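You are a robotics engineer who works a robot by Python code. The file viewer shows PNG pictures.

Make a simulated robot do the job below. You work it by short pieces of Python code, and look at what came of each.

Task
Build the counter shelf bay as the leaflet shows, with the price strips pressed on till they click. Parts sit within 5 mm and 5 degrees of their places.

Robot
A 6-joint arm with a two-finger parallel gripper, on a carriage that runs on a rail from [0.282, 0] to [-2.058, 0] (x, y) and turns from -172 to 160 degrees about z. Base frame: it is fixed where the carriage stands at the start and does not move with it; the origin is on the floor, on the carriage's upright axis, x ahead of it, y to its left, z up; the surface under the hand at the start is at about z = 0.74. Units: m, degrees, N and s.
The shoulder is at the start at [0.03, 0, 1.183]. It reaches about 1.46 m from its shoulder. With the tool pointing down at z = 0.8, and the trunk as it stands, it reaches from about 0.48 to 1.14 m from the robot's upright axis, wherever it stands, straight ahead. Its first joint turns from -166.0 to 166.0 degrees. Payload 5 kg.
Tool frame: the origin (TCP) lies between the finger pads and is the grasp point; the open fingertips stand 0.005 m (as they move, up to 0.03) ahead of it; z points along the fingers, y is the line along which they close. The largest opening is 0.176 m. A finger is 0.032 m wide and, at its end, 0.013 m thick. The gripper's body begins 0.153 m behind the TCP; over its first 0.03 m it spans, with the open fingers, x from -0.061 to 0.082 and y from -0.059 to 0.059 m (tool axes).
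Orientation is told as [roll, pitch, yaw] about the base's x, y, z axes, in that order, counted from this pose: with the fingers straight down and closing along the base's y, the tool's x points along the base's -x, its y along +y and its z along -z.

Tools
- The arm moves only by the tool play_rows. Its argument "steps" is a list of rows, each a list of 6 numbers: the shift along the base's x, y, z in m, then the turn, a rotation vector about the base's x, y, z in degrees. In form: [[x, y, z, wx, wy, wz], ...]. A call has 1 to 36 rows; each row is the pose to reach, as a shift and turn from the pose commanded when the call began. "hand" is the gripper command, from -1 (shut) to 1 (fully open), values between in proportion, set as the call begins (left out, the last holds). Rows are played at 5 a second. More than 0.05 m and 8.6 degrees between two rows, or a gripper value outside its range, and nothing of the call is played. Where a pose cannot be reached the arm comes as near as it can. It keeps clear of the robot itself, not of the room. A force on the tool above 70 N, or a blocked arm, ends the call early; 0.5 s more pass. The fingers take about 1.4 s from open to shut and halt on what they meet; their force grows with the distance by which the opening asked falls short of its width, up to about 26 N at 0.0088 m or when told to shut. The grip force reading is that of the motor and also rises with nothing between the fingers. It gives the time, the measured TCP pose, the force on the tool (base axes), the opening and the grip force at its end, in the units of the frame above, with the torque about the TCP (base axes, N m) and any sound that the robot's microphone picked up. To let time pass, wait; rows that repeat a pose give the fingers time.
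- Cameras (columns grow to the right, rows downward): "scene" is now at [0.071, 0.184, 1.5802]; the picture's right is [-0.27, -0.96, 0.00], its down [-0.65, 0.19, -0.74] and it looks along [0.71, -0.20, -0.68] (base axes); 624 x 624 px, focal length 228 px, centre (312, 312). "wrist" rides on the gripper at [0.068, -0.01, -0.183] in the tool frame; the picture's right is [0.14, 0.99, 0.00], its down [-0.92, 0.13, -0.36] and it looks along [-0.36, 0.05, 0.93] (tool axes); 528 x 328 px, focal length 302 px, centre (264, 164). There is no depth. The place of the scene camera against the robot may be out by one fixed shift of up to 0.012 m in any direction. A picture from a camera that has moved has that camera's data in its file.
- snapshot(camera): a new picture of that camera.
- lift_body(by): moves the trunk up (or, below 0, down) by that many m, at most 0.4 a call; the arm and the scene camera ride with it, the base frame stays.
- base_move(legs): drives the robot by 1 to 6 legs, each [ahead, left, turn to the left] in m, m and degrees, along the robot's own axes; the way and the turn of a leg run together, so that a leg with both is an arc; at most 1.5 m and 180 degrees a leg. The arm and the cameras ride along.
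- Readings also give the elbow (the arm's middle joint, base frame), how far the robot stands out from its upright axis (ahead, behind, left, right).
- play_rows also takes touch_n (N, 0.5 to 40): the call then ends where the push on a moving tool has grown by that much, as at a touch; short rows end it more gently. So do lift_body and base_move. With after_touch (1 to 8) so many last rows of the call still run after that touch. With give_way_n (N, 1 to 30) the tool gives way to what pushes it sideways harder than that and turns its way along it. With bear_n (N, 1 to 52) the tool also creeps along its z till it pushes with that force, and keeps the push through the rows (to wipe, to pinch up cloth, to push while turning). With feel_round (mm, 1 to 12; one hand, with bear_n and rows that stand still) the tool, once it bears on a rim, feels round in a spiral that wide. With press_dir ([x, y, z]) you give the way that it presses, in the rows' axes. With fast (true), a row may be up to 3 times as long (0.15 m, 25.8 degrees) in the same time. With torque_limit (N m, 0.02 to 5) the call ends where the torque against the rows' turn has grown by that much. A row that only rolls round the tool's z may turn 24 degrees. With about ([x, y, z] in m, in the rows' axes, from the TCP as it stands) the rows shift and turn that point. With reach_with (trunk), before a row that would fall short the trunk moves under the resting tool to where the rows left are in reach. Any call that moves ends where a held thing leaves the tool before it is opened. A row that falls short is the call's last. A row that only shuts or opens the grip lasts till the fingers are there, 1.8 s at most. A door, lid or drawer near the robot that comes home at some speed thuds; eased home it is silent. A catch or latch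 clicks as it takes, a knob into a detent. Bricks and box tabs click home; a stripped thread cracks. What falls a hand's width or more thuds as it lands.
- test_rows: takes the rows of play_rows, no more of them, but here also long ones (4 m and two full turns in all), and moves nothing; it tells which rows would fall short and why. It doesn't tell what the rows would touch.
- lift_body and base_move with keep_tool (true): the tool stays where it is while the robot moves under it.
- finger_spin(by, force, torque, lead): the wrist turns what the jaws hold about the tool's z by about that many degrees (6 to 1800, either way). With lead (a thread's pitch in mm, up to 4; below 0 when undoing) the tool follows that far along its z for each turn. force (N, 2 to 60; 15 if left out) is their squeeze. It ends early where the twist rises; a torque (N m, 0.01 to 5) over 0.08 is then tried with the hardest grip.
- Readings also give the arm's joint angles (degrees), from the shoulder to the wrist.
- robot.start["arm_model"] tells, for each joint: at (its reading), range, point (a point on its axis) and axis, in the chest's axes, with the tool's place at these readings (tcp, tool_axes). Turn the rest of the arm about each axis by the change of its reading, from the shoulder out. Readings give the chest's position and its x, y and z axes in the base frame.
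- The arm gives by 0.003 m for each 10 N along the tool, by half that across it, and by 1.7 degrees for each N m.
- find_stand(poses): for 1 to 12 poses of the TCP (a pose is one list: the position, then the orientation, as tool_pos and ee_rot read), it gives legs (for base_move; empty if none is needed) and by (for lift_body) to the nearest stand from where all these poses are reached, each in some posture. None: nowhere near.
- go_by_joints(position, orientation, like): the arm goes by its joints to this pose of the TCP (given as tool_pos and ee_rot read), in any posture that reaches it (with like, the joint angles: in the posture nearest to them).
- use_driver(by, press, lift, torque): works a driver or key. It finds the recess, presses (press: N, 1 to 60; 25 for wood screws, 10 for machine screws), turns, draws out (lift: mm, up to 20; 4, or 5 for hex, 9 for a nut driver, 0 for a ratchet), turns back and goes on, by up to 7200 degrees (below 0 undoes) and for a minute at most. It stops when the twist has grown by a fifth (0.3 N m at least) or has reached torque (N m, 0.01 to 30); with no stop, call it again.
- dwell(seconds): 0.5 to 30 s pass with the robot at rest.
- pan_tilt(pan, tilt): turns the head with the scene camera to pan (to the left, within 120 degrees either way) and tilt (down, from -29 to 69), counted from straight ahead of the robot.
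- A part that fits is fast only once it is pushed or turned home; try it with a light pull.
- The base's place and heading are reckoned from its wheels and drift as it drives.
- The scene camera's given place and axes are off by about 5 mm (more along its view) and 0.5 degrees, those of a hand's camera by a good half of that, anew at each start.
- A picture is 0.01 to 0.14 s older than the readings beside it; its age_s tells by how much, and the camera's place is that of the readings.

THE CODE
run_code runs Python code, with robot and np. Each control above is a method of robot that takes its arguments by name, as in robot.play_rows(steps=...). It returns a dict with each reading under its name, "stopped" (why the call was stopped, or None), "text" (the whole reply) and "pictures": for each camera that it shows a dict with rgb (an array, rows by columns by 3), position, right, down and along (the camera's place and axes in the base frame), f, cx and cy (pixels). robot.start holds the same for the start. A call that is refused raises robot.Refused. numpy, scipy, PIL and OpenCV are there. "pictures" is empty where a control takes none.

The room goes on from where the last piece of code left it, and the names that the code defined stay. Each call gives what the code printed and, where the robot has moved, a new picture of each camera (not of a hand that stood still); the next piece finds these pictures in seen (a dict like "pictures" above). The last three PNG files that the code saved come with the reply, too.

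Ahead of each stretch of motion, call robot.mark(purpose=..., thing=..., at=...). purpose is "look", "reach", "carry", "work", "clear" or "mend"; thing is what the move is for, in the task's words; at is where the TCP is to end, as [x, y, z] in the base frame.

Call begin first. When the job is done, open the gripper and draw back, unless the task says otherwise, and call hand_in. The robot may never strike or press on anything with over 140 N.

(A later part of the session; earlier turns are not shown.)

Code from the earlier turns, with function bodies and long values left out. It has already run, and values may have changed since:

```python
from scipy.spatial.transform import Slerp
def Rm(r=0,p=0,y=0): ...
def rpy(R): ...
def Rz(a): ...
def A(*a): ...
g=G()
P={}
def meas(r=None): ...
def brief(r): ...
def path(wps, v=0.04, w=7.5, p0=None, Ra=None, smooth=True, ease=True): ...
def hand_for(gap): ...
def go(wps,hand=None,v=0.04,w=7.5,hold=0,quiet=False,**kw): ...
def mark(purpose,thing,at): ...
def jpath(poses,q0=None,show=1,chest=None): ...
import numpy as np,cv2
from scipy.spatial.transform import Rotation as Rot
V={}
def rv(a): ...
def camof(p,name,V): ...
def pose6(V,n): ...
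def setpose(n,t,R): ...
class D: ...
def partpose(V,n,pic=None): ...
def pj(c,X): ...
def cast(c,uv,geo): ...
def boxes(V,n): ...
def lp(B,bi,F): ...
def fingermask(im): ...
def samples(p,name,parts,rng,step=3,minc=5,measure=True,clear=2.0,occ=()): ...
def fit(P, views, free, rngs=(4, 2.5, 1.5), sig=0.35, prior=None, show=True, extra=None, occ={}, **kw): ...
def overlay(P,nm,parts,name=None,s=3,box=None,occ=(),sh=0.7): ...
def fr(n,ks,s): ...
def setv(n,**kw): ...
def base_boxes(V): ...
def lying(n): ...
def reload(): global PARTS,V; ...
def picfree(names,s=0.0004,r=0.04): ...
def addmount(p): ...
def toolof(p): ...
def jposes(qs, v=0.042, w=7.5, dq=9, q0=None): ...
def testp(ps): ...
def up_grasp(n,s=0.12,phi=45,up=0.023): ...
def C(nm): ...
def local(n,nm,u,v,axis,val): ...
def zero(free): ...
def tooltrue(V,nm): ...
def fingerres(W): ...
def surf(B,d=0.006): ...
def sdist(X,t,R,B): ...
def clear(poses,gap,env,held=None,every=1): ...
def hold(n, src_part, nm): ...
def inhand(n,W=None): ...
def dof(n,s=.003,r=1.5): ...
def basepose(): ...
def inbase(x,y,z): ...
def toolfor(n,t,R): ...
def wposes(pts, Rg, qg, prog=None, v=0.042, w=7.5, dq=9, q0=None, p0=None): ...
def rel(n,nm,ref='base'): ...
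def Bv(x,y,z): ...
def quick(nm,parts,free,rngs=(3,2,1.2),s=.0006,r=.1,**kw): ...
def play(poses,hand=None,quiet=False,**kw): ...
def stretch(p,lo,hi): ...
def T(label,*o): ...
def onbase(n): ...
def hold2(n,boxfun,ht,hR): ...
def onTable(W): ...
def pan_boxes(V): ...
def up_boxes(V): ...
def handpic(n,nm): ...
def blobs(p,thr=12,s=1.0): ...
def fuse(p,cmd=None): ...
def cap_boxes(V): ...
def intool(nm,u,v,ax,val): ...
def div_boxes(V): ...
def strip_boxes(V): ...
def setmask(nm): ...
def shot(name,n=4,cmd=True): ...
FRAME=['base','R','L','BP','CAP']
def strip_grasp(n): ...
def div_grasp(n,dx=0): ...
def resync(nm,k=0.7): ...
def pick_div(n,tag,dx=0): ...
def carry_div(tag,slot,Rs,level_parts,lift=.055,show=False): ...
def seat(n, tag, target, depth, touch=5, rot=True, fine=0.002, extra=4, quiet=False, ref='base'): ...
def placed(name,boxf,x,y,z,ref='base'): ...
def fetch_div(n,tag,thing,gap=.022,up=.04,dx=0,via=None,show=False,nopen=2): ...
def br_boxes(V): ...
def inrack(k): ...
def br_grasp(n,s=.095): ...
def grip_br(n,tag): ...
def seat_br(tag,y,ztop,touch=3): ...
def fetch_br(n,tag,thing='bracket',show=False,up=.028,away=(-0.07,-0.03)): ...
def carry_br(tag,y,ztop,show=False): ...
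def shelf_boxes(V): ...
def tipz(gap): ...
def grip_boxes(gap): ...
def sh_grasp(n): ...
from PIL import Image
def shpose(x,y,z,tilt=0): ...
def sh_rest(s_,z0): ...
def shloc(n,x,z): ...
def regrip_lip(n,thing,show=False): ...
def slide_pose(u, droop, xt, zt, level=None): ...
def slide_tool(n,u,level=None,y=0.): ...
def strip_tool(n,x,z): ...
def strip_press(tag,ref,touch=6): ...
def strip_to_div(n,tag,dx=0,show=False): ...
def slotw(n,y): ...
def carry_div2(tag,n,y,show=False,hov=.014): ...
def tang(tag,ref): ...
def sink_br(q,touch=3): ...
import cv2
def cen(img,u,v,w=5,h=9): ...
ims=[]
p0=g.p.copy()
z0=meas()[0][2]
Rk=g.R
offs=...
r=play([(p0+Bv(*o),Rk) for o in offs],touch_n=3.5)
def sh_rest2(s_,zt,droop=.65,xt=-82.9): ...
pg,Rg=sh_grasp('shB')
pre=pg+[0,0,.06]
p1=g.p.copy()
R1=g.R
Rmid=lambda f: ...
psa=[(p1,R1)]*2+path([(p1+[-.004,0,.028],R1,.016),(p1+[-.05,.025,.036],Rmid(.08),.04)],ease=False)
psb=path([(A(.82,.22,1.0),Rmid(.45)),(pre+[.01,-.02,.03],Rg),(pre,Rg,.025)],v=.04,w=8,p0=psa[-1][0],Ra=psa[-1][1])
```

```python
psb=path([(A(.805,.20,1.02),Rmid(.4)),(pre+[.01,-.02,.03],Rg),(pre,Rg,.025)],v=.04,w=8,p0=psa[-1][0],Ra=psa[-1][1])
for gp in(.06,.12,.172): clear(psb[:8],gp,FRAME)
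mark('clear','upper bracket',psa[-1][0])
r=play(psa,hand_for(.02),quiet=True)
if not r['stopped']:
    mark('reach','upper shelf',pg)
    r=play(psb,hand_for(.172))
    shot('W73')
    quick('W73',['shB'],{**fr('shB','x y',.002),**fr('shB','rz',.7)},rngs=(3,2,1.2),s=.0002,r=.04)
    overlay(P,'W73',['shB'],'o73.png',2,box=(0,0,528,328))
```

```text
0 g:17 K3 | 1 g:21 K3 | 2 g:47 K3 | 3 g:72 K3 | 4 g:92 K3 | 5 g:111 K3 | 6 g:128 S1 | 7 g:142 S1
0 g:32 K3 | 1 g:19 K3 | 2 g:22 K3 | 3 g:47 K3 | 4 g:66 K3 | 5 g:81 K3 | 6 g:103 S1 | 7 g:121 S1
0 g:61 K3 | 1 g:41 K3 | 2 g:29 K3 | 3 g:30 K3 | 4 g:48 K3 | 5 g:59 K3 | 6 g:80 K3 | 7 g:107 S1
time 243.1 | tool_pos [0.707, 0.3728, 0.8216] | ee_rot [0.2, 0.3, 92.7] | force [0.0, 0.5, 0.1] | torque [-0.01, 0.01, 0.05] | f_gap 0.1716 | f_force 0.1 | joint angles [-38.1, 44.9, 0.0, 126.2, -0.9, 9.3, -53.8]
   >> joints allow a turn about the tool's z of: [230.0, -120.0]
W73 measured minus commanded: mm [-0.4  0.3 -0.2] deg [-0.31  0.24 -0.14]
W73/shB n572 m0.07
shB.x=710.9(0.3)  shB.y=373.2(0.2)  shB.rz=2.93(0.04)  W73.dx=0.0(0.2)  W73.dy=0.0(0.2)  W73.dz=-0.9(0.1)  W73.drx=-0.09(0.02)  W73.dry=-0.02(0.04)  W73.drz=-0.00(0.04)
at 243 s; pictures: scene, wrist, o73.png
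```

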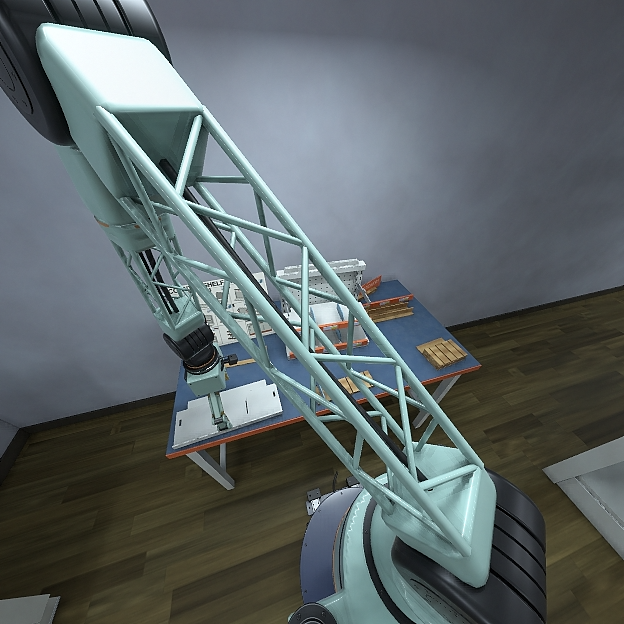

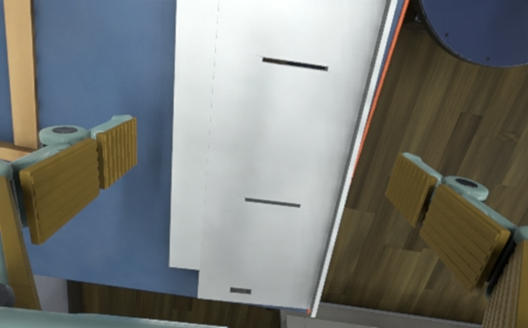

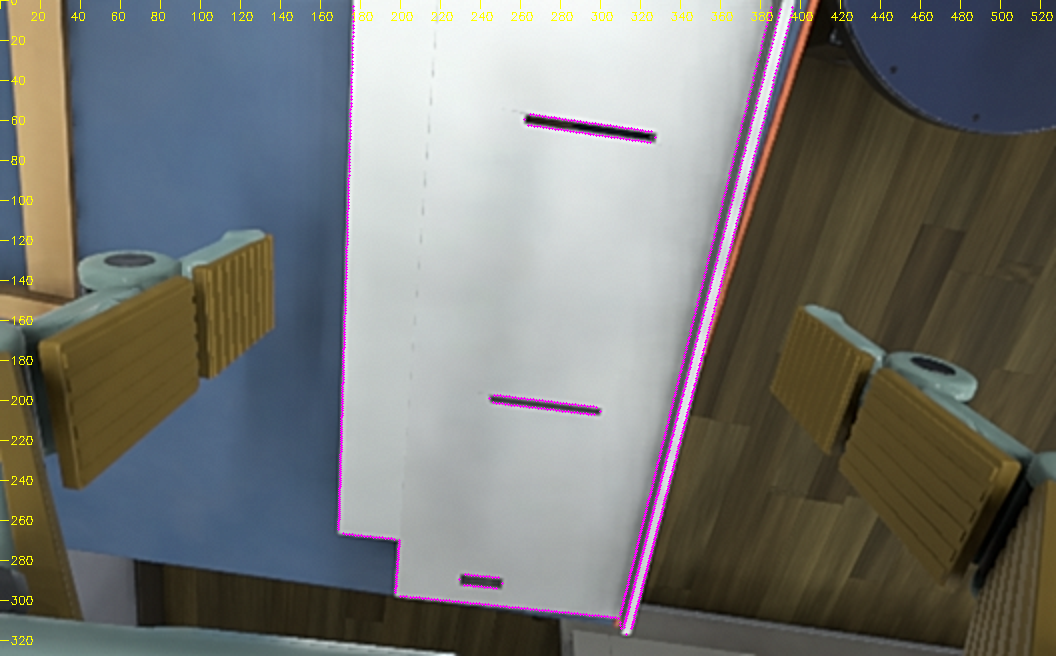

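```python
resync('W73',.6)
pg,Rg=sh_grasp('shB')
ps=path([(pg+[0,0,.02],Rg,.025),(pg,Rg,.012)])
r=play(ps,quiet=True)
if not r['stopped']: r=go([(None,None)],hand=-1)
shot('W74')
hold('hH','shB','W74')
quick('W74',['hH'],dof('hH',.001,.4),s=.0001,r=.02)
print(inhand('hH')[0]*1e3)
pf,Rf=toolfor('hH',*sh_rest2(40,253.8))
pv,Rv=toolfor('hH',*shpose(-170,20,290,-5))
ps=path([(g.p+[0,0,.025],g.R,.015),(g.p+[.01,-.015,.14],None,.04),(A(.76,.27,1.02),Rv,.042),(A(.83,.08,1.045),Rv,.042),(pv,Rv,.035)])
jpath(ps,show=3)
clear(ps,.152,FRAME+['leaflet','d4','d5'],held=('hH',inhand('hH')));testp(ps)
```

```text
time 245.7 | tool_pos [0.7086, 0.3725, 0.7617] | ee_rot [0.1, 0.2, 92.8] | force [-0.3, 0.3, 0.1] | torque [-0.04, 0.0, -0.02] | f_gap 0.1515 | f_force 25.7 | joint angles [-38.0, 50.5, 0.0, 125.6, -0.3, 4.0, -54.6]
   >> mean force: [-0.19, -0.09, 0.02]
   >> joints allow a turn about the tool's z of: [230.0, -120.0]
W74 measured minus commanded: mm [-0.2 -0.  -0. ] deg [-0.17  0.08 -0.1 ]
W74/hH n520 m0.05
hH.x=-0.4(0.0)  hH.y=0.2(0.0)  hH.z=0.3(0.0)  hH.rx=-0.09(0.03)  hH.ry=-0.09(0.16)  hH.rz=-0.02(0.01)  W74.dx=0.0(0.1)  W74.dy=-0.0(0.1)  W74.dz=-0.0(0.1)  W74.drx=0.00(0.02)  W74.dry=-0.00(0.02)  W74.drz=0.00(0.02)
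[-0.3277 -2.7525  7.1264]
0 [0.708 0.373 0.77 ] [ 0.  0. 93.] [-38.  50. 126.   0.   4. -55.] d1  
3 [0.714 0.364 0.859] [ 0.  0. 93.] [-37.  41. 127.   0.  12. -56.] d4  
6 [0.74  0.312 0.963] [-2.  0. 90.] [-32.  31. 128.  -4.  19. -53.] d3  
9 [0.777 0.223 1.026] [-5.  0. 87.] [-24.  25. 128.  -6.  23. -58.] d5  
12 [0.82  0.107 1.041] [-5.  0. 87.] [-11.  24. 127.  -3.  25. -73.] d5  
15 [0.852 0.004 1.04 ] [-5.  0. 87.] [ -1.  25. 124.  -1.  26. -85.] d4  
17 [ 0.865 -0.044  1.037] [-5.  0. 87.] [  4.  26. 123.  -0.  26. -90.] d2  
0 g:201 S1 h:131 base | 1 g:204 S1 h:131 base | 2 g:208 S1 h:132 S0 | 3 g:211 K3 h:135 S1 | 4 g:214 K3 h:128 S1 | 5 g:208 K3 h:110 S1 | 6 g:193 S1 h:98 S1 | 7 g:174 K3 h:85 K3 | 8 g:147 K3 h:72 K3 | 9 g:108 K3 h:59 K3 | 10 g:70 K3 h:49 K3 | 11 g:42 K3 h:44 K3 | 12 g:39 K3 h:46 K3 | 13 g:44 K3 h:47 K3 | 14 g:60 K3 h:44 K3 | 15 g:69 CAP h:41 K3 | 16 g:58 CAP h:35 K3 | 17 g:53 CAP h:33 K3
18 every row is in reach
at 246 s; pictures: scene, wrist
```

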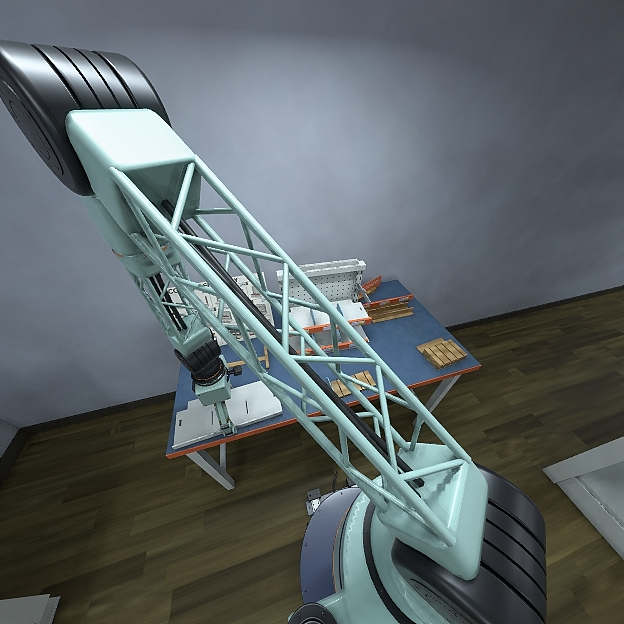

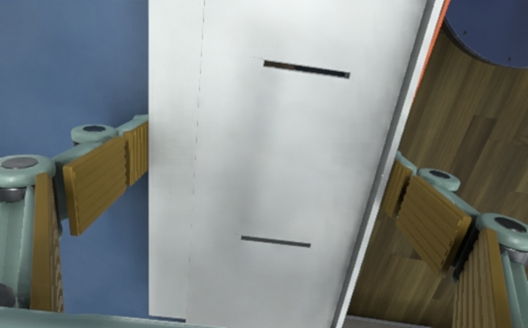

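```python
mark('carry','upper shelf',pf)
r=play(ps)
shot('W75')
quick('W75',['hH','L','CAP','K3'],{**dof('hH',.0005,.3),**fr('K3','rz ry',.7)},occ={'W75':[f for f in FRAME if f not in('L','CAP','K3')]})
rel('hH','W75'); print(np.round((tooltrue(V,'W75')[0]-g.p)*1e3,2))
overlay(P,'W75',['hH']+FRAME,'o75.png',3,box=(0,0,264,328))
```

```text
time 249.8 | tool_pos [0.8661, -0.0445, 1.038] | ee_rot [-4.8, -0.1, 86.5] | force [-0.3, 0.1, -4.0] | torque [-0.01, -0.01, 0.02] | f_gap 0.1515 | f_force 25.6 | joint angles [4.0, 26.0, 0.0, 122.5, 0.2, 26.7, -90.7]
   >> joints allow a turn about the tool's z of: [260.0, -80.0]
W75 measured minus commanded: mm [-0.2  0.2  0.1] deg [ 0.13  0.07 -0.1 ]
W75/hH n507 m0.04  W75/L n121 m0.16  W75/CAP n9 m0.26  W75/K3 n67 m0.17
hH.x=-0.4(0.0)  hH.y=0.3(0.0)  hH.z=0.3(0.1)  hH.rx=-0.06(0.04)  hH.ry=0.04(0.14)  hH.rz=-0.04(0.02)  K3.rz=0.02(0.45)  K3.ry=0.22(0.45)  W75.dx=1.5(0.5)  W75.dy=-0.6(0.4)  W75.dz=0.6(0.4)  W75.drx=0.17(0.06)  W75.dry=0.06(0.06)  W75.drz=-0.18(0.08)
hH in base mm [-168.6   20.3  290.8] deg [ 0.31 -4.72 -0.31]
[1.39 0.13 0.87]
at 250 s; pictures: scene, wrist, o75.png
```

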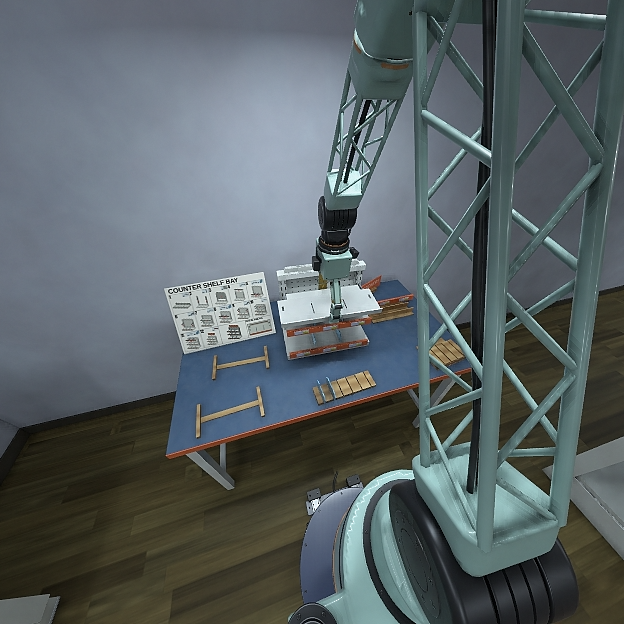

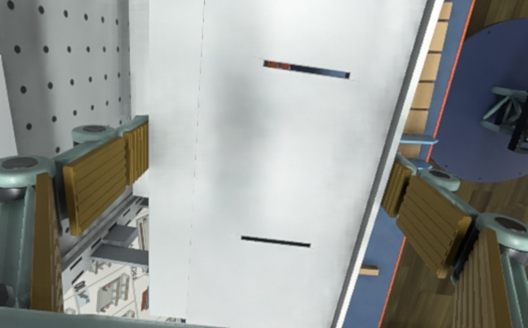

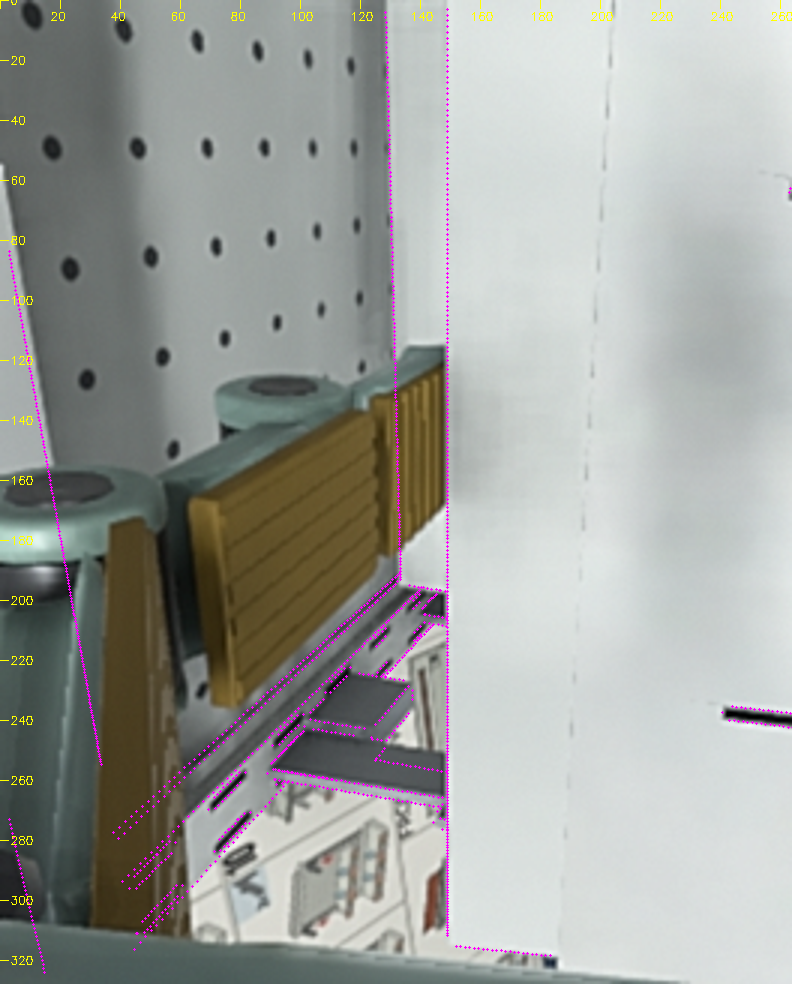

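```python
resync('W75',.6)
setv('K3',rz=0,ry=-.3)
pf,Rf=toolfor('hH',*sh_rest2(40,253.8))
ps=path([(pf+[-.022,.004,.024],Rf,.018),(pf+[-.008,0,.014],Rf,.01)],w=4)
clear(ps,.152,FRAME,held=('hH',inhand('hH')))
r=play(ps)
if not r['stopped']:
    r=go([(pf+[0,0,.006],Rf,.004),(pf+[0,0,-.004],Rf,.002)],touch_n=3.5)
    print(np.round((meas()[0]-pf)*1e3,1))
    shot('W76',cmd=not r['stopped'])
    quick('W76',['hH','L','H0'],{**dof('hH',.0005,.3)},s=.001,occ={'W76':[f for f in FRAME if f not in('L','H0')]})
    rel('hH','W76')
```

```text
0 g:46 CAP h:32 K3 | 1 g:36 CAP h:28 K2 | 2 g:28 CAP h:22 K2 | 3 g:21 CAP h:16 K2 | 4 g:18 CAP h:13 K2
time 251.2 | tool_pos [0.9012, -0.0669, 1.018] | ee_rot [-9.6, 0.1, 86.5] | force [-0.8, 0.1, -4.0] | torque [-0.05, -0.06, 0.01] | f_gap 0.1515 | f_force 25.2 | joint angles [5.8, 28.4, 0.0, 122.0, 0.8, 20.1, -93.2]
   >> joints allow a turn about the tool's z of: [260.0, -80.0]
time 253.3 | tool_pos [0.9092, -0.0683, 1.0041] | ee_rot [-9.6, 0.1, 86.6] | force [-0.3, -1.1, -2.8] | torque [-0.02, -0.01, 0.0] | f_gap 0.1515 | f_force 25.6 | joint angles [5.8, 29.8, 0.0, 121.4, 1.0, 19.3, -93.3]
   >> joints allow a turn about the tool's z of: [260.0, -80.0]
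   >> stopped in row 8: the force on the tool changed by as much as was asked; the commanded pose now lies on the row's line, as far along as the tool got
[-1.4 -1.2 -0.4]
W76 measured minus commanded: mm [-1.6  0.  -0.3] deg [ 0.04 -0.14  0.03]
W76/hH n527 m0.04  W76/L n60 m0.23
hH.x=-0.4(0.0)  hH.y=0.3(0.0)  hH.z=0.3(0.0)  hH.rx=-0.08(0.03)  hH.ry=0.05(0.15)  hH.rz=-0.02(0.01)  W76.dx=0.3(0.6)  W76.dy=0.5(0.7)  W76.dz=0.3(0.7)  W76.drx=0.07(0.09)  W76.dry=0.03(0.09)  W76.drz=-0.00(0.09)
hH in base mm [-124.4    0.7  257.4] deg [ 0.1  -9.57  0.03]
at 253 s; pictures: scene, wrist
```

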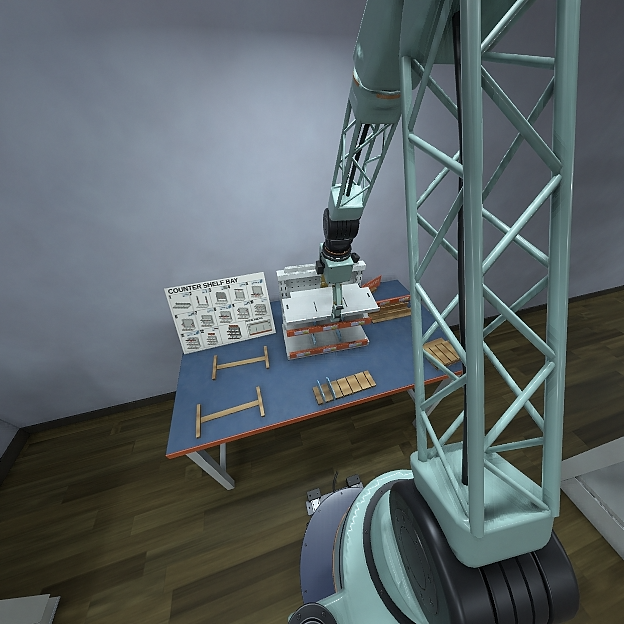

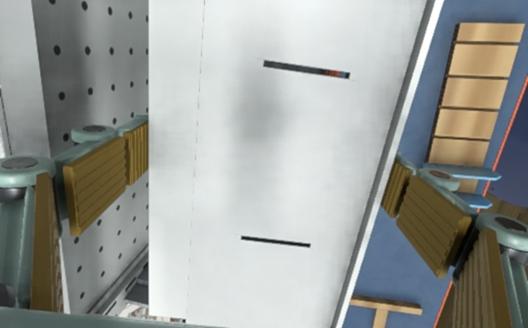

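```python
mark('clear','upper shelf',g.p)
r=go([(g.p+[0,0,-.0006],None)],hand=hand_for(.160),hold=2)
shot('W77')
placed('H1',shelf_boxes,-.1235,0,.2572); V['H1.ry']=-9.6
quick('W77',['H1','L','CAP'],dof('H1',.002,1.),occ={'W77':[f for f in FRAME if f not in('L','H1','CAP')]})
overlay(P,'W77',FRAME,'o77.png',2,box=(0,0,528,328))
def regrip_lip(n,thing,show=False):
    env=FRAME
    pa=path([(*shloc(n,-4.5,32),.014),(*shloc(n,-26,55),.02)])
    pb=path([(*shloc(n,-77,56),.014),(*shloc(n,-77,42),.006)],p0=pa[-1][0],Ra=pa[-1][1])
    clear(pa,.160,env);clear(pb,.02,env)
    if show: jpath(pa+pb,show=2);return
    mark('clear',thing,pa[-1][0]); r=play(pa,quiet=True)
    if r['stopped']: return brief(r)
    mark('reach',thing,pb[-1][0]); return play(pb,hand_for(.02))
regrip_lip('H1','upper shelf',True)
```

```text
time 254.2 | tool_pos [0.9103, -0.0675, 1.0049] | ee_rot [-9.6, 0.1, 86.6] | force [0.0, -0.4, 1.1] | torque [0.01, 0.0, 0.01] | f_gap 0.1601 | f_force 0.1 | joint angles [5.8, 29.9, 0.0, 121.4, 1.0, 19.2, -93.3]
   >> mean force: [0.12, 0.02, 0.01]
   >> joints allow a turn about the tool's z of: [260.0, -80.0]
W77 measured minus commanded: mm [-0.4 -0.1  0.1] deg [-0.   -0.09 -0.03]
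W77/H1 n529 m0.05  W77/L n71 m0.16  W77/CAP n88 m0.07
H1.x=-122.3(0.3)  H1.y=-0.1(0.4)  H1.z=258.4(0.3)  H1.rx=0.00(0.06)  H1.ry=-9.76(0.18)  H1.rz=0.03(0.05)  W77.dx=1.5(0.4)  W77.dy=-0.0(0.5)  W77.dz=1.1(0.4)  W77.drx=0.01(0.05)  W77.dry=0.00(0.08)  W77.drz=0.05(0.05)
0 g:3 H1 | 1 g:4 H1 | 2 g:11 H1 | 3 g:28 H1 | 4 g:34 H1
0 g:16 H1 | 1 g:7 H1 | 2 g:7 H1 | 3 g:9 H1 | 4 g:8 H1 | 5 g:5 H1 | 6 g:2 H1
0 [ 0.909 -0.067  1.01 ] [-10.   0.  87.] [  6.  29. 121.   1.  20. -93.] d0  
2 [ 0.9   -0.066  1.033] [-10.  -0.  87.] [  6.  27. 122.   1.  21. -94.] d1  
4 [ 0.88  -0.065  1.048] [-10.  -0.  87.] [  6.  25. 124.   1.  22. -94.] d1  
6 [ 0.859 -0.064  1.045] [-10.  -0.  87.] [  6.  24. 127.   1.  20. -94.] d2  
8 [ 0.831 -0.062  1.041] [-10.  -0.  87.] [  6.  23. 130.   2.  18. -94.] d2  
10 [ 0.832 -0.062  1.03 ] [-10.  -0.  87.] [  6.  24. 130.   2.  16. -94.] d1  
11 [ 0.832 -0.062  1.027] [-10.  -0.  87.] [  6.  24. 130.   2.  16. -94.] d0
at 254 s; pictures: scene, wrist, o77.png
```

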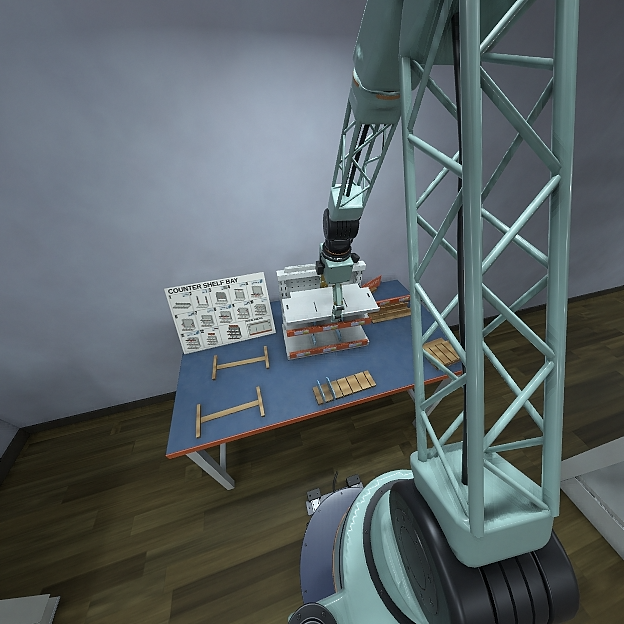

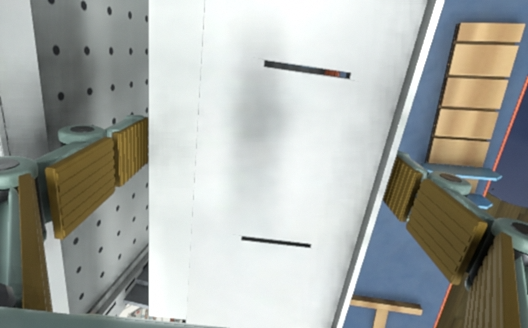

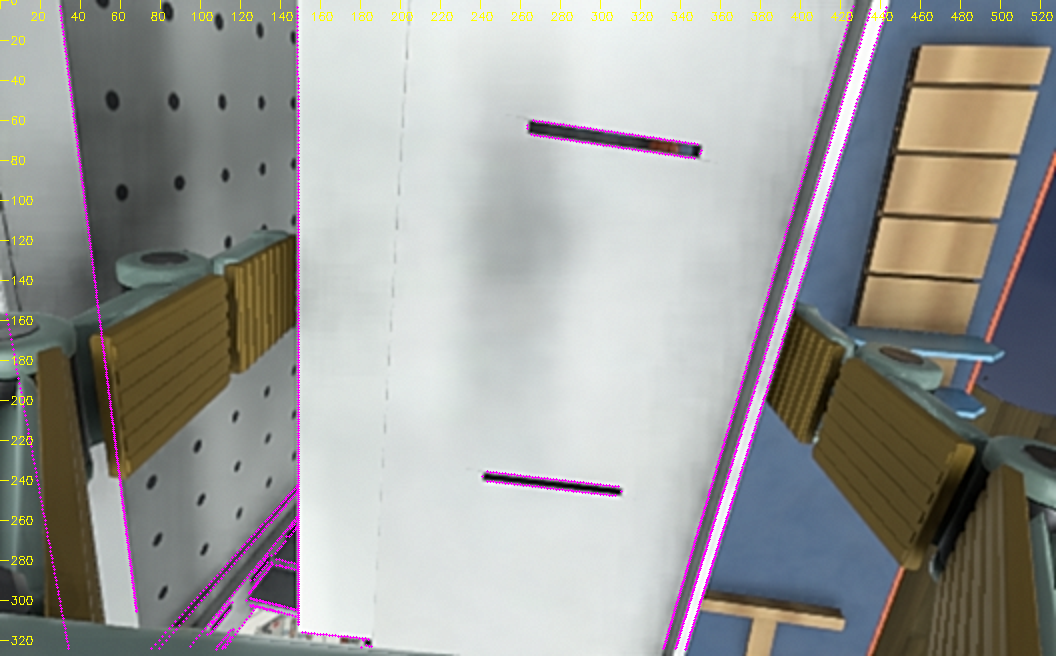

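```python
resync('W77',1.)
r=regrip_lip('H1','upper shelf')
shot('W78')
quick('W78',['H1','L','CAP'],dof('H1',.001,.4),occ={'W78':[f for f in FRAME if f not in('L','H1','CAP')]})
overlay(P,'W78',FRAME,'o78.png',2,box=(0,0,528,328))
t,R=partpose(V,'H1','W78');tt,TR=tooltrue(V,'W78');print(np.round(R.T@(tt-t)*1e3,1),np.round((tt-g.p)*1e3,1))
```

```text
0 g:4 H1 | 1 g:5 H1 | 2 g:12 H1 | 3 g:28 H1 | 4 g:34 H1
0 g:16 H1 | 1 g:7 H1 | 2 g:7 H1 | 3 g:9 H1 | 4 g:8 H1 | 5 g:5 H1 | 6 g:2 H1
time 257.4 | tool_pos [0.831, -0.0633, 1.0266] | ee_rot [-9.7, 0.0, 86.7] | force [-0.8, 0.5, 0.1] | torque [-0.02, -0.03, -0.02] | f_gap 0.0202 | f_force 0.1 | joint angles [6.2, 23.8, 0.0, 130.6, 2.0, 15.9, -94.8]
   >> joints allow a turn about the tool's z of: [270.0, -80.0]
W78 measured minus commanded: mm [-0.6 -0.1 -0.1] deg [-0.   -0.    0.02]
W78/H1 n222 m0.07  W78/L n80 m0.11  W78/CAP n2 m1.19
H1.x=-122.3(0.4)  H1.y=0.0(0.3)  H1.z=258.0(0.4)  H1.rx=-0.01(0.09)  H1.ry=-9.69(0.17)  H1.rz=-0.06(0.09)  W78.dx=0.8(0.5)  W78.dy=-0.4(0.5)  W78.dz=0.3(0.4)  W78.drx=0.07(0.07)  W78.dry=-0.02(0.07)  W78.drz=-0.11(0.07)
[-76.5  -0.5  42.6] [ 0.4 -0.3  0.3]
at 257 s; pictures: scene, wrist, o78.png
```

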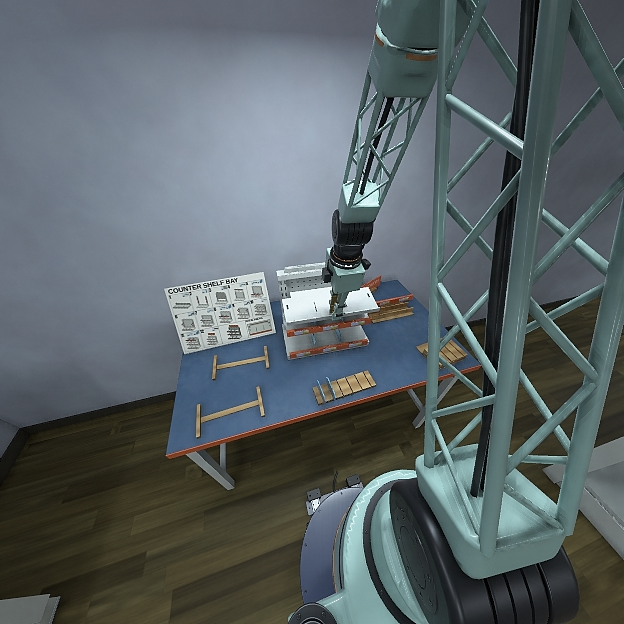

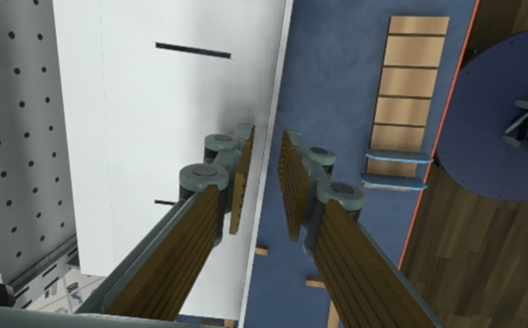

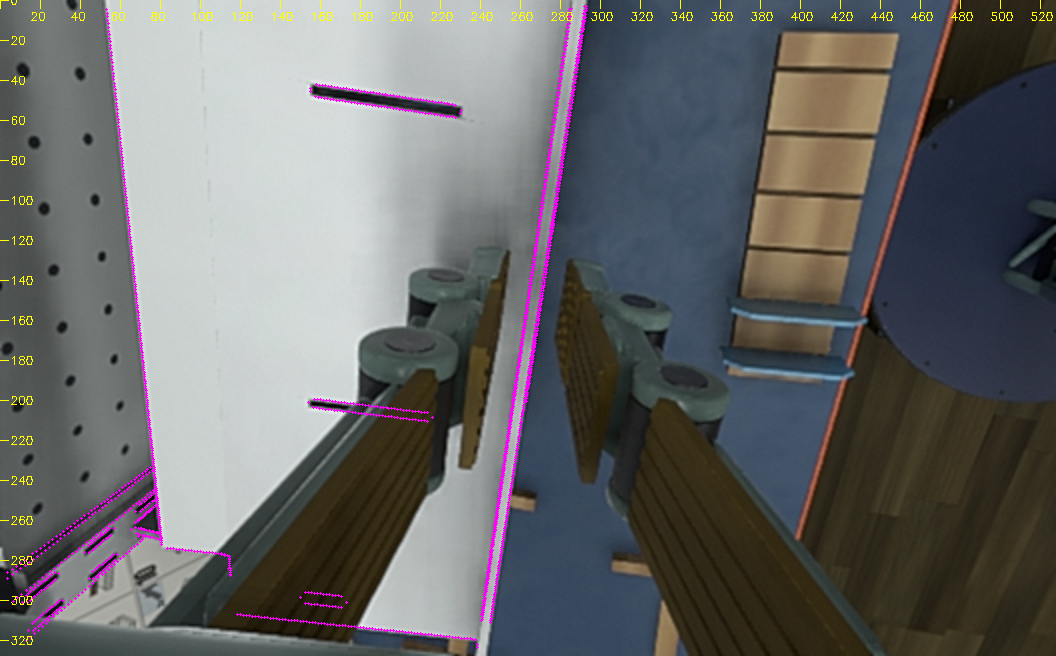

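```python
resync('W78',.8)
p_,R_=shloc('H1',-77,41.3);p_=p_+Bv(0,-.3,0)
r=go([(p_,R_)],hand=-1,hold=0)
SL=dict(droop=.85,xt=-82.9,zt=254.1,ht=A(-.077,-.0003,.0413),hR=Rz(90)@Rm())
d0=slide_tool('H1',-39.4)[0]-g.p
print(np.round(d0*1e3,2),rpy(slide_tool('H1',-39.4)[1]),rpy(g.R))
if not r['stopped'] and r['finger_gap']>.003 and np.linalg.norm(d0)<.001:
    us=[-37.5,-34,-30,-25.5,-21,-17,-13,-9,-6,-3.5,-1.5,0,.5,.5,.5]
    ps=[slide_tool('H1',u,y=-.1) for u in us]; ps=[(p+[0,0,.0004],R) for p,R in ps]
    mark('work','upper shelf',slide_tool('H1',0,0)[0])
    r=play(ps,touch_n=8)
    shot('W79',cmd=not r['stopped'])
    setv('H1',x=-.0835,z=.2538,ry=-1.1,rx=0,y=0,rz=0)
    overlay(P,'W79',FRAME,'o79.png',2,box=(0,0,528,328))
```

```text
time 258.1 | tool_pos [0.8309, -0.0618, 1.0252] | ee_rot [-9.7, 0.0, 86.7] | force [-0.3, 0.0, -0.9] | torque [-0.04, 0.0, 0.05] | f_gap 0.0041 | f_force 22.9 | joint angles [6.2, 23.8, 0.0, 130.7, 2.0, 15.7, -94.8]
   >> joints allow a turn about the tool's z of: [260.0, -80.0]
[-0.07 -0.1  -0.02] [-9.6704  0.     86.6666] [-9.6931  0.007  86.6026]
time 261.3 | tool_pos [0.8702, -0.0658, 1.033] | ee_rot [-7.6, 0.0, 86.6] | force [1.3, 0.5, 1.3] | torque [0.32, -0.02, 0.14] | f_gap 0.0041 | f_force 22.4 | joint angles [6.1, 26.0, 0.0, 123.8, 1.3, 22.6, -93.9]
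   >> mean force: [1.28, -0.05, 2.19]
   >> joints allow a turn about the tool's z of: [260.0, -80.0]
W79 measured minus commanded: mm [-1.   0.1 -0.3] deg [ 0.06 -0.26 -0.04]
at 261 s; pictures: scene, wrist, o79.png
```

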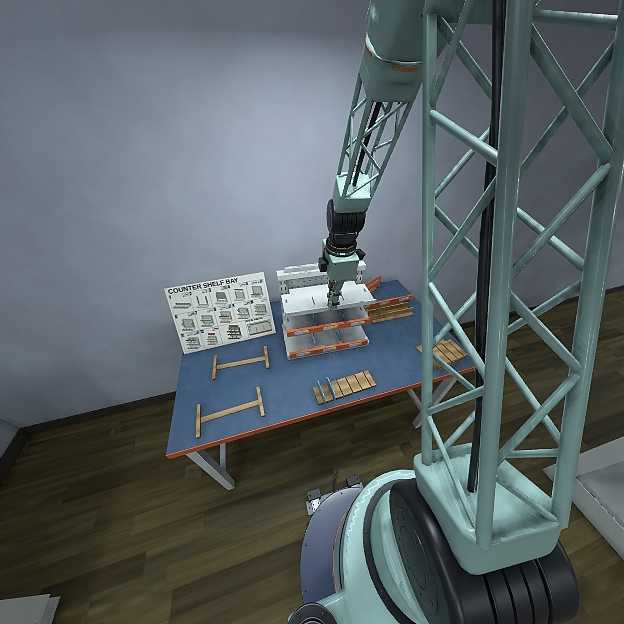

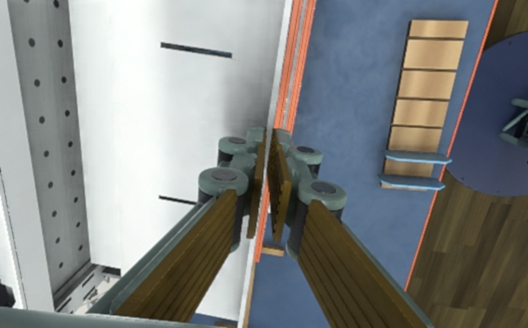

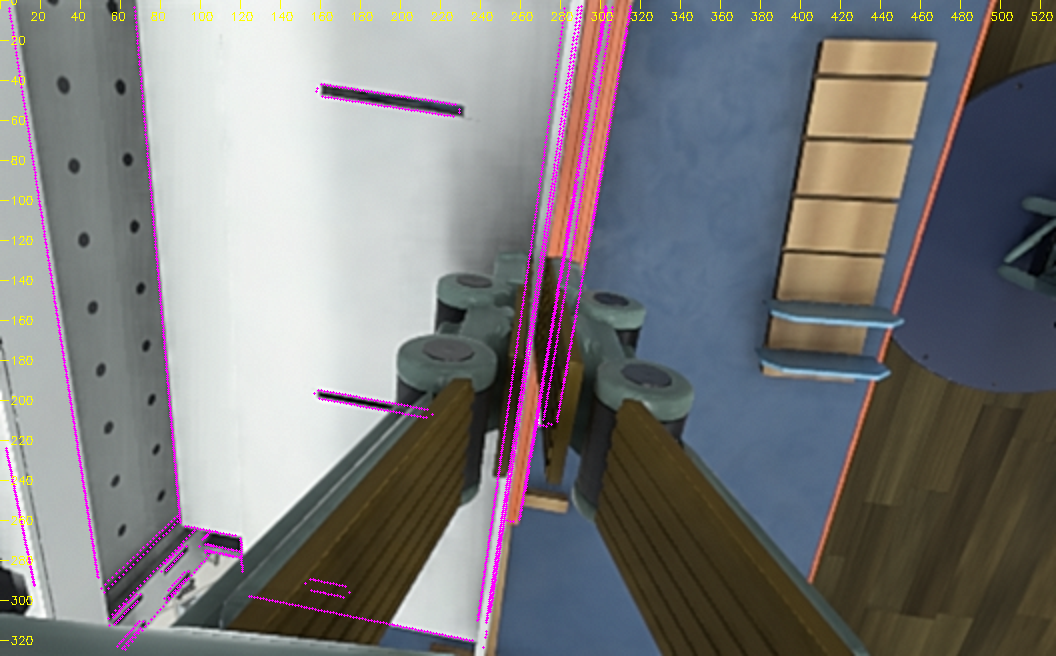

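```python
quick('W79',['H1','L','CAP'],dof('H1',.002,1.),rngs=(3,2,1.2),s=.001,occ={'W79':[f for f in FRAME if f not in('L','H1','CAP')]})
resync('W79',.5)
pg,Rg=strip_grasp('s2');pg[2]=.7966;pre=pg+[0,0,.05]
q0=g.p+g.R@A(0,0,-.03)
psa=path([(g.p+g.R@A(0,0,-.002),g.R,.001),(q0,g.R,.015),(q0+[0,-.11,.015],Rg,.04)])
psb=path([(A(.885,-.33,1.05),Rg),(A(.97,-.43,.96),Rg),(pre+[-.02,0,.03],Rg),(pre,Rg,.025)],v=.045,p0=psa[-1][0],Ra=psa[-1][1])
ENV=FRAME+['s2','rackb']
clear(psa,.03,ENV);clear(psb,.03,ENV);testp(psa+psb+path([(pg,Rg)],p0=pre,Ra=Rg))
```

```text
W79/H1 n170 m0.08  W79/L n43 m0.16  W79/CAP n180 m0.09
H1.x=-85.4(0.4)  H1.y=-2.5(0.4)  H1.z=256.3(0.4)  H1.rx=0.00(0.12)  H1.ry=-0.93(0.20)  H1.rz=-0.05(0.10)  W79.dx=-0.5(0.5)  W79.dy=-2.0(0.6)  W79.dz=2.6(0.3)  W79.drx=-0.04(0.06)  W79.dry=0.14(0.08)  W79.drz=-0.06(0.06)
0 g:2 H1 | 1 g:3 H1 | 2 g:10 H1 | 3 g:18 H1 | 4 g:25 H1 | 5 g:29 H1 | 6 g:34 H1 | 7 g:36 H1
0 g:31 H1 | 1 g:22 H1 | 2 g:24 H1 | 3 g:60 H1 | 4 g:86 H1 | 5 g:99 CAP | 6 g:101 CAP | 7 g:114 CAP | 8 g:121 CAP | 9 g:94 s2 | 10 g:66 s2 | 11 g:46 s2 | 12 g:38 s2
23 every row is in reach
at 261 s; pictures: scene, wrist
```

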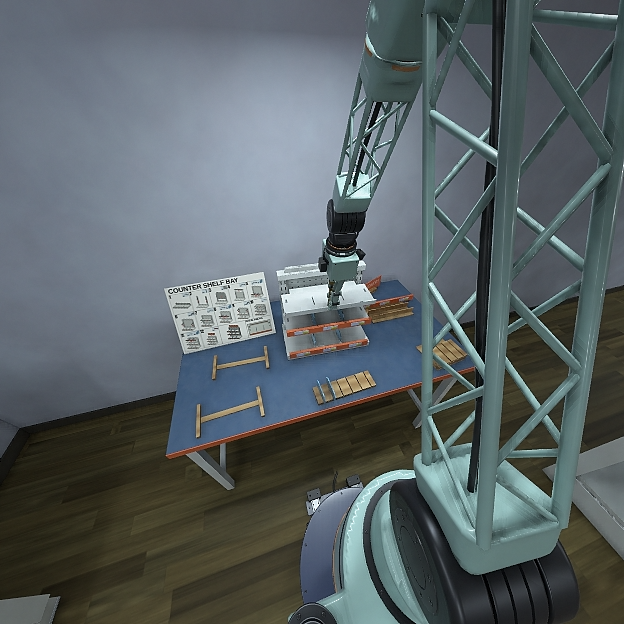

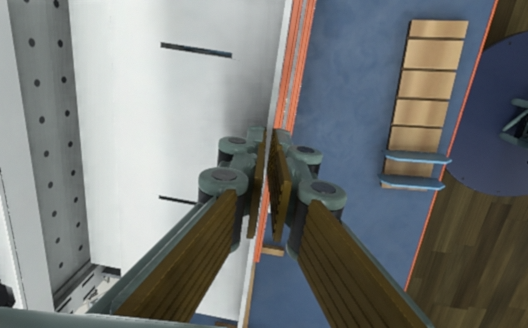

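```python
for k in('dx','dy','dz','drx','dry','drz'): V['W79.'+k]=0.
setv('H1',x=-.0845,z=.2538,ry=-1.1,rx=0,y=0,rz=0)
quick('W79',['H1','L'],dof('H1',.002,1.),rngs=(2,1.2),s=.0006,occ={'W79':[f for f in FRAME if f not in('L','H1')]})
print(np.round((tooltrue(V,'W79')[0]-g.p)*1e3,1)); resync('W79',1.)
q0=g.p+g.R@A(0,0,-.03)
psa=path([(g.p+g.R@A(0,0,-.002),g.R,.001),(q0,g.R,.015),(q0+[0,-.11,.015],Rg,.04)])
psb=path([(A(.885,-.33,1.055),Rg),(A(.97,-.43,.96),Rg),(pre+[-.02,0,.03],Rg),(pre,Rg,.025)],v=.045,p0=psa[-1][0],Ra=psa[-1][1])
mark('clear','upper shelf',psa[-1][0])
r=play(psa,hand_for(.03))
shot('W80')
quick('W80',['H1','R'],dof('H1',.001,.7),s=.001,occ={'W80':[f for f in FRAME if f not in('R','H1')]})
overlay(P,'W80',FRAME,'o80.png',2,box=(0,0,528,328))
```

```text
W79/H1 n206 m0.09  W79/L n44 m0.14
H1.x=-83.5(0.4)  H1.y=-0.4(0.4)  H1.z=253.7(0.4)  H1.rx=0.17(0.09)  H1.ry=-0.98(0.15)  H1.rz=0.02(0.09)  W79.dx=0.6(0.5)  W79.dy=-0.2(0.5)  W79.dz=0.1(0.5)  W79.drx=0.01(0.08)  W79.dry=-0.01(0.08)  W79.drz=-0.08(0.08)
[ 0.7  0.9 -1.3]
time 263.9 | tool_pos [0.8677, -0.1756, 1.0783] | ee_rot [-0.2, -0.5, 90.6] | force [-0.2, 0.4, -0.2] | torque [-0.06, 0.05, -0.03] | f_gap 0.0301 | f_force 0.0 | joint angles [15.5, 26.3, 0.0, 114.4, 0.8, 39.3, -106.7]
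   >> joints allow a turn about the tool's z of: [270.0, -60.0]
W80 measured minus commanded: mm [-0.8  0.3 -0.1] deg [ 0.53 -0.17  0.2 ]
W80/H1 n256 m0.08  W80/R n63 m0.14
H1.x=-84.1(0.4)  H1.y=-0.6(0.1)  H1.z=254.6(0.6)  H1.rx=-0.10(0.09)  H1.ry=-0.89(0.20)  H1.rz=0.06(0.09)  W80.dx=0.9(0.5)  W80.dy=0.1(0.3)  W80.dz=-0.4(0.6)  W80.drx=0.01(0.06)  W80.dry=0.01(0.09)  W80.drz=-0.03(0.09)
at 264 s; pictures: scene, wrist, o80.png
```

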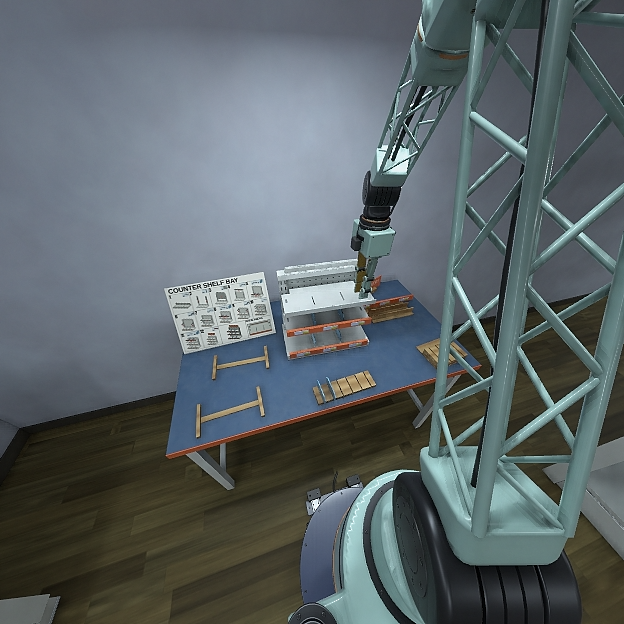

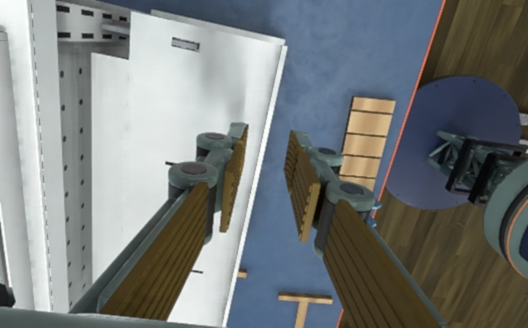

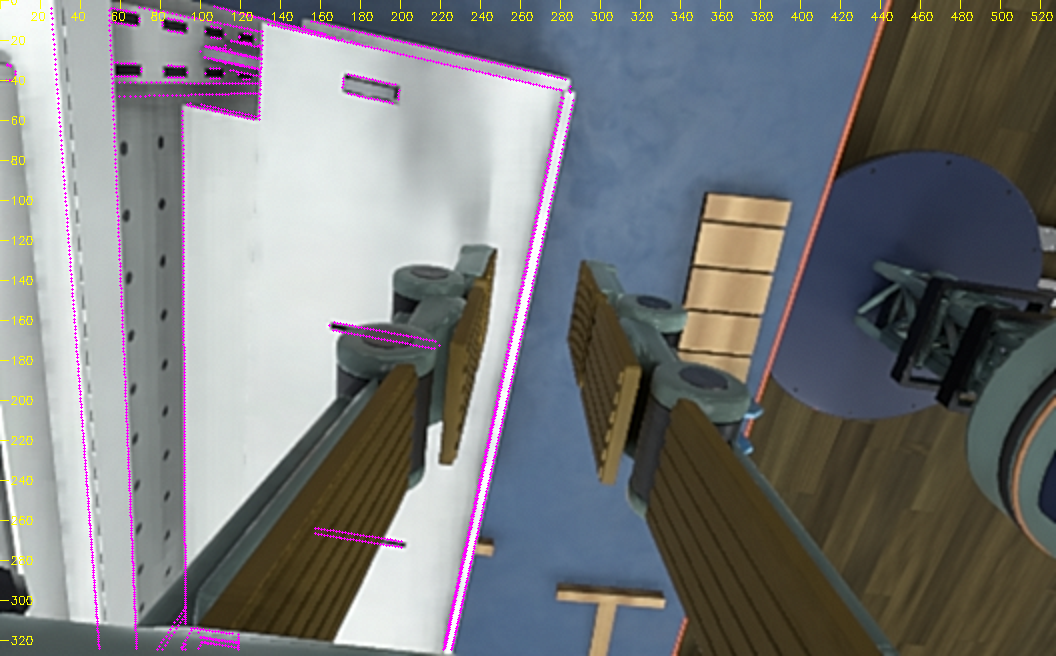

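```python
mark('reach','price strip',pg)
r=play(psb)
shot('W81')
quick('W81',['s2'],{**fr('s2','x y z',.0007),**fr('s2','rz',.2)},s=.0003,r=.06)
overlay(P,'W81',['s2']+FRAME,'o81.png',2,box=(0,0,528,328))
```

```text
time 266.9 | tool_pos [1.0844, -0.4623, 0.8483] | ee_rot [0.1, 0.0, 90.5] | force [-0.8, -0.1, -0.4] | torque [-0.01, -0.03, -0.03] | f_gap 0.0301 | f_force 0.1 | joint angles [28.3, 61.2, 0.0, 70.3, -0.2, 48.7, -118.7]
   >> joints allow a turn about the tool's z of: [290.0, -50.0]
W81 measured minus commanded: mm [-1.   0.2  0.2] deg [-0.02  0.17  0.06]
W81/s2 n114 m0.12
s2.x=1088.0(0.4)  s2.y=-461.0(0.6)  s2.z=780.0(0.6)  s2.rz=0.52(0.06)  W81.dx=-0.1(0.3)  W81.dy=-0.1(0.3)  W81.dz=-0.1(0.3)  W81.drx=-0.04(0.05)  W81.dry=0.02(0.06)  W81.drz=-0.00(0.06)
at 267 s; pictures: scene, wrist, o81.png
```

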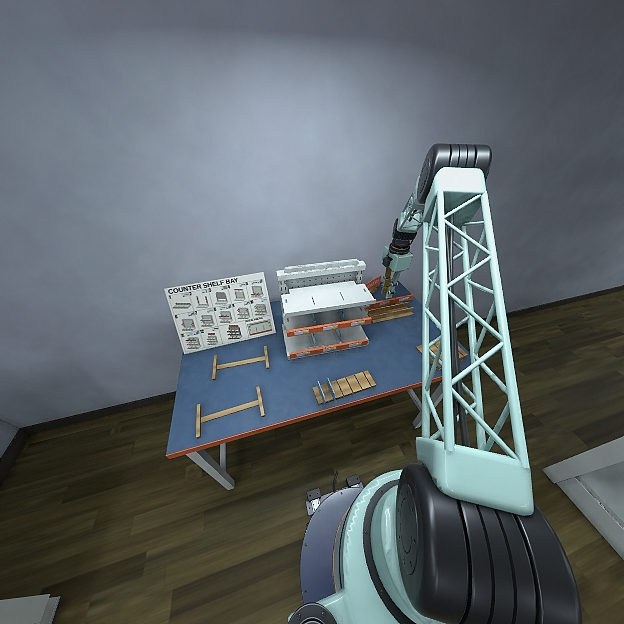

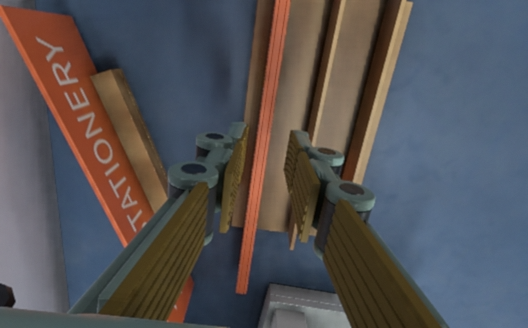

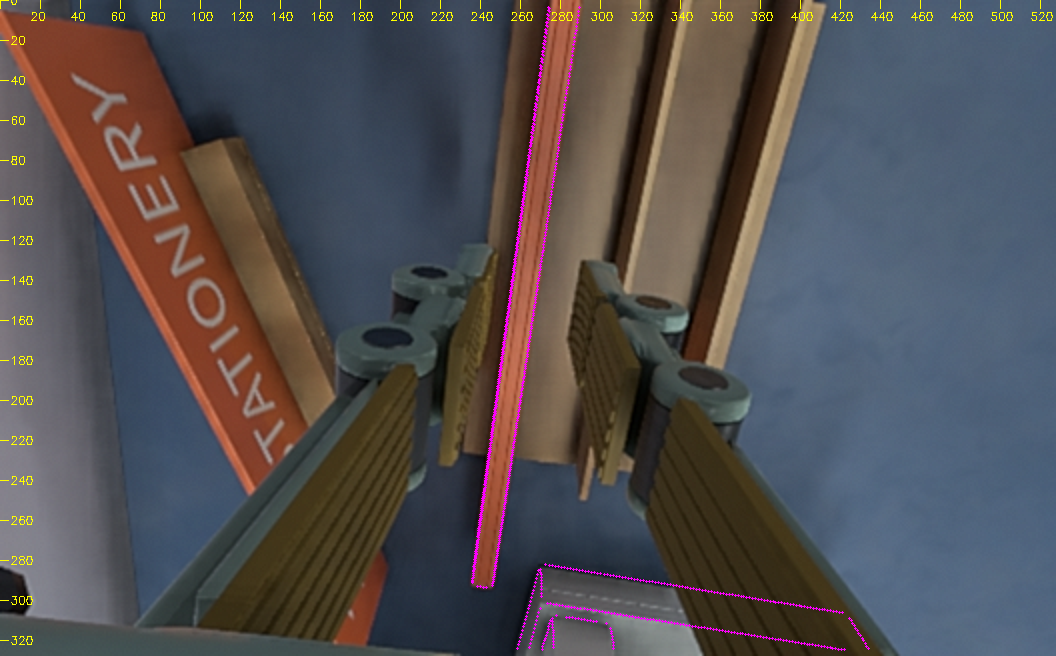

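```python
pg,Rg=strip_grasp('s2'); pg[2]=.7967
r=play(path([(pg+[0,0,.015],Rg,.02),(pg,Rg,.01)]),quiet=True)
if not r['stopped']: r=go([(None,None)],hand=-1)
shot('W82')
hold2('hS',strip_boxes,A(0,0,.0175),(Rz(90)@Rm()).T)
quick('W82',['hS'],{**fr('hS','x',.0005),**fr('hS','rz',.3)},s=.00005,r=.01)
ph,Rh=strip_tool('H1',-78,23+32)
ps=path([(g.p+[0,0,.042],g.R,.015),(A(.93,-.475,1.01),None,.045),(A(.865,-.39,1.085),Rh,.045),(ph+[-.004,-.03,.010],Rh,.045),(ph,Rh,.02)])
clear(ps,.011,FRAME+['rackb'],held=('hS',inhand('hS')))
testp(ps)
```

```text
time 269.0 | tool_pos [1.087, -0.4616, 0.7975] | ee_rot [0.0, 0.0, 90.5] | force [-0.7, 0.8, 0.3] | torque [0.04, 0.02, 0.0] | f_gap 0.0107 | f_force 25.5 | joint angles [28.2, 64.1, 0.0, 70.2, -0.1, 45.7, -118.7]
   >> mean force: [-0.24, 0.28, 0.14]
   >> joints allow a turn about the tool's z of: [290.0, -50.0]
W82 measured minus commanded: mm [-0.5  0.1  0. ] deg [-0.03  0.03 -0.02]
W82/hS n93 m0.14
hS.x=0.0(0.1)  hS.rz=0.08(0.04)  W82.dx=0.0(0.1)  W82.dy=-0.0(0.1)  W82.dz=0.0(0.1)  W82.drx=-0.00(0.01)  W82.dry=0.00(0.01)  W82.drz=-0.00(0.01)
0 g:137 CAP h:34 base | 1 g:137 CAP h:34 base | 2 g:138 CAP h:37 base | 3 g:142 CAP h:32 base | 4 g:144 CAP h:28 R | 5 g:147 CAP h:32 R | 6 g:151 CAP h:40 H0 | 7 g:162 CAP h:52 H1 | 8 g:175 CAP h:42 H1 | 9 g:171 CAP h:16 H1 | 10 g:154 H1 h:11 H1 | 11 g:131 H1 h:23 H1 | 12 g:91 H1 h:22 H1 | 13 g:55 H1 h:21 H1 | 14 g:38 H1 h:20 H1 | 15 g:37 H1 h:18 H1 | 16 g:36 H1 h:17 H1 | 17 g:34 H1 h:16 H1 | 18 g:32 H1 h:14 H1 | 19 g:26 H1 h:8 H1 | 20 g:24 H1 h:5 H1
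21 every row is in reach
at 269 s; pictures: scene, wrist
```

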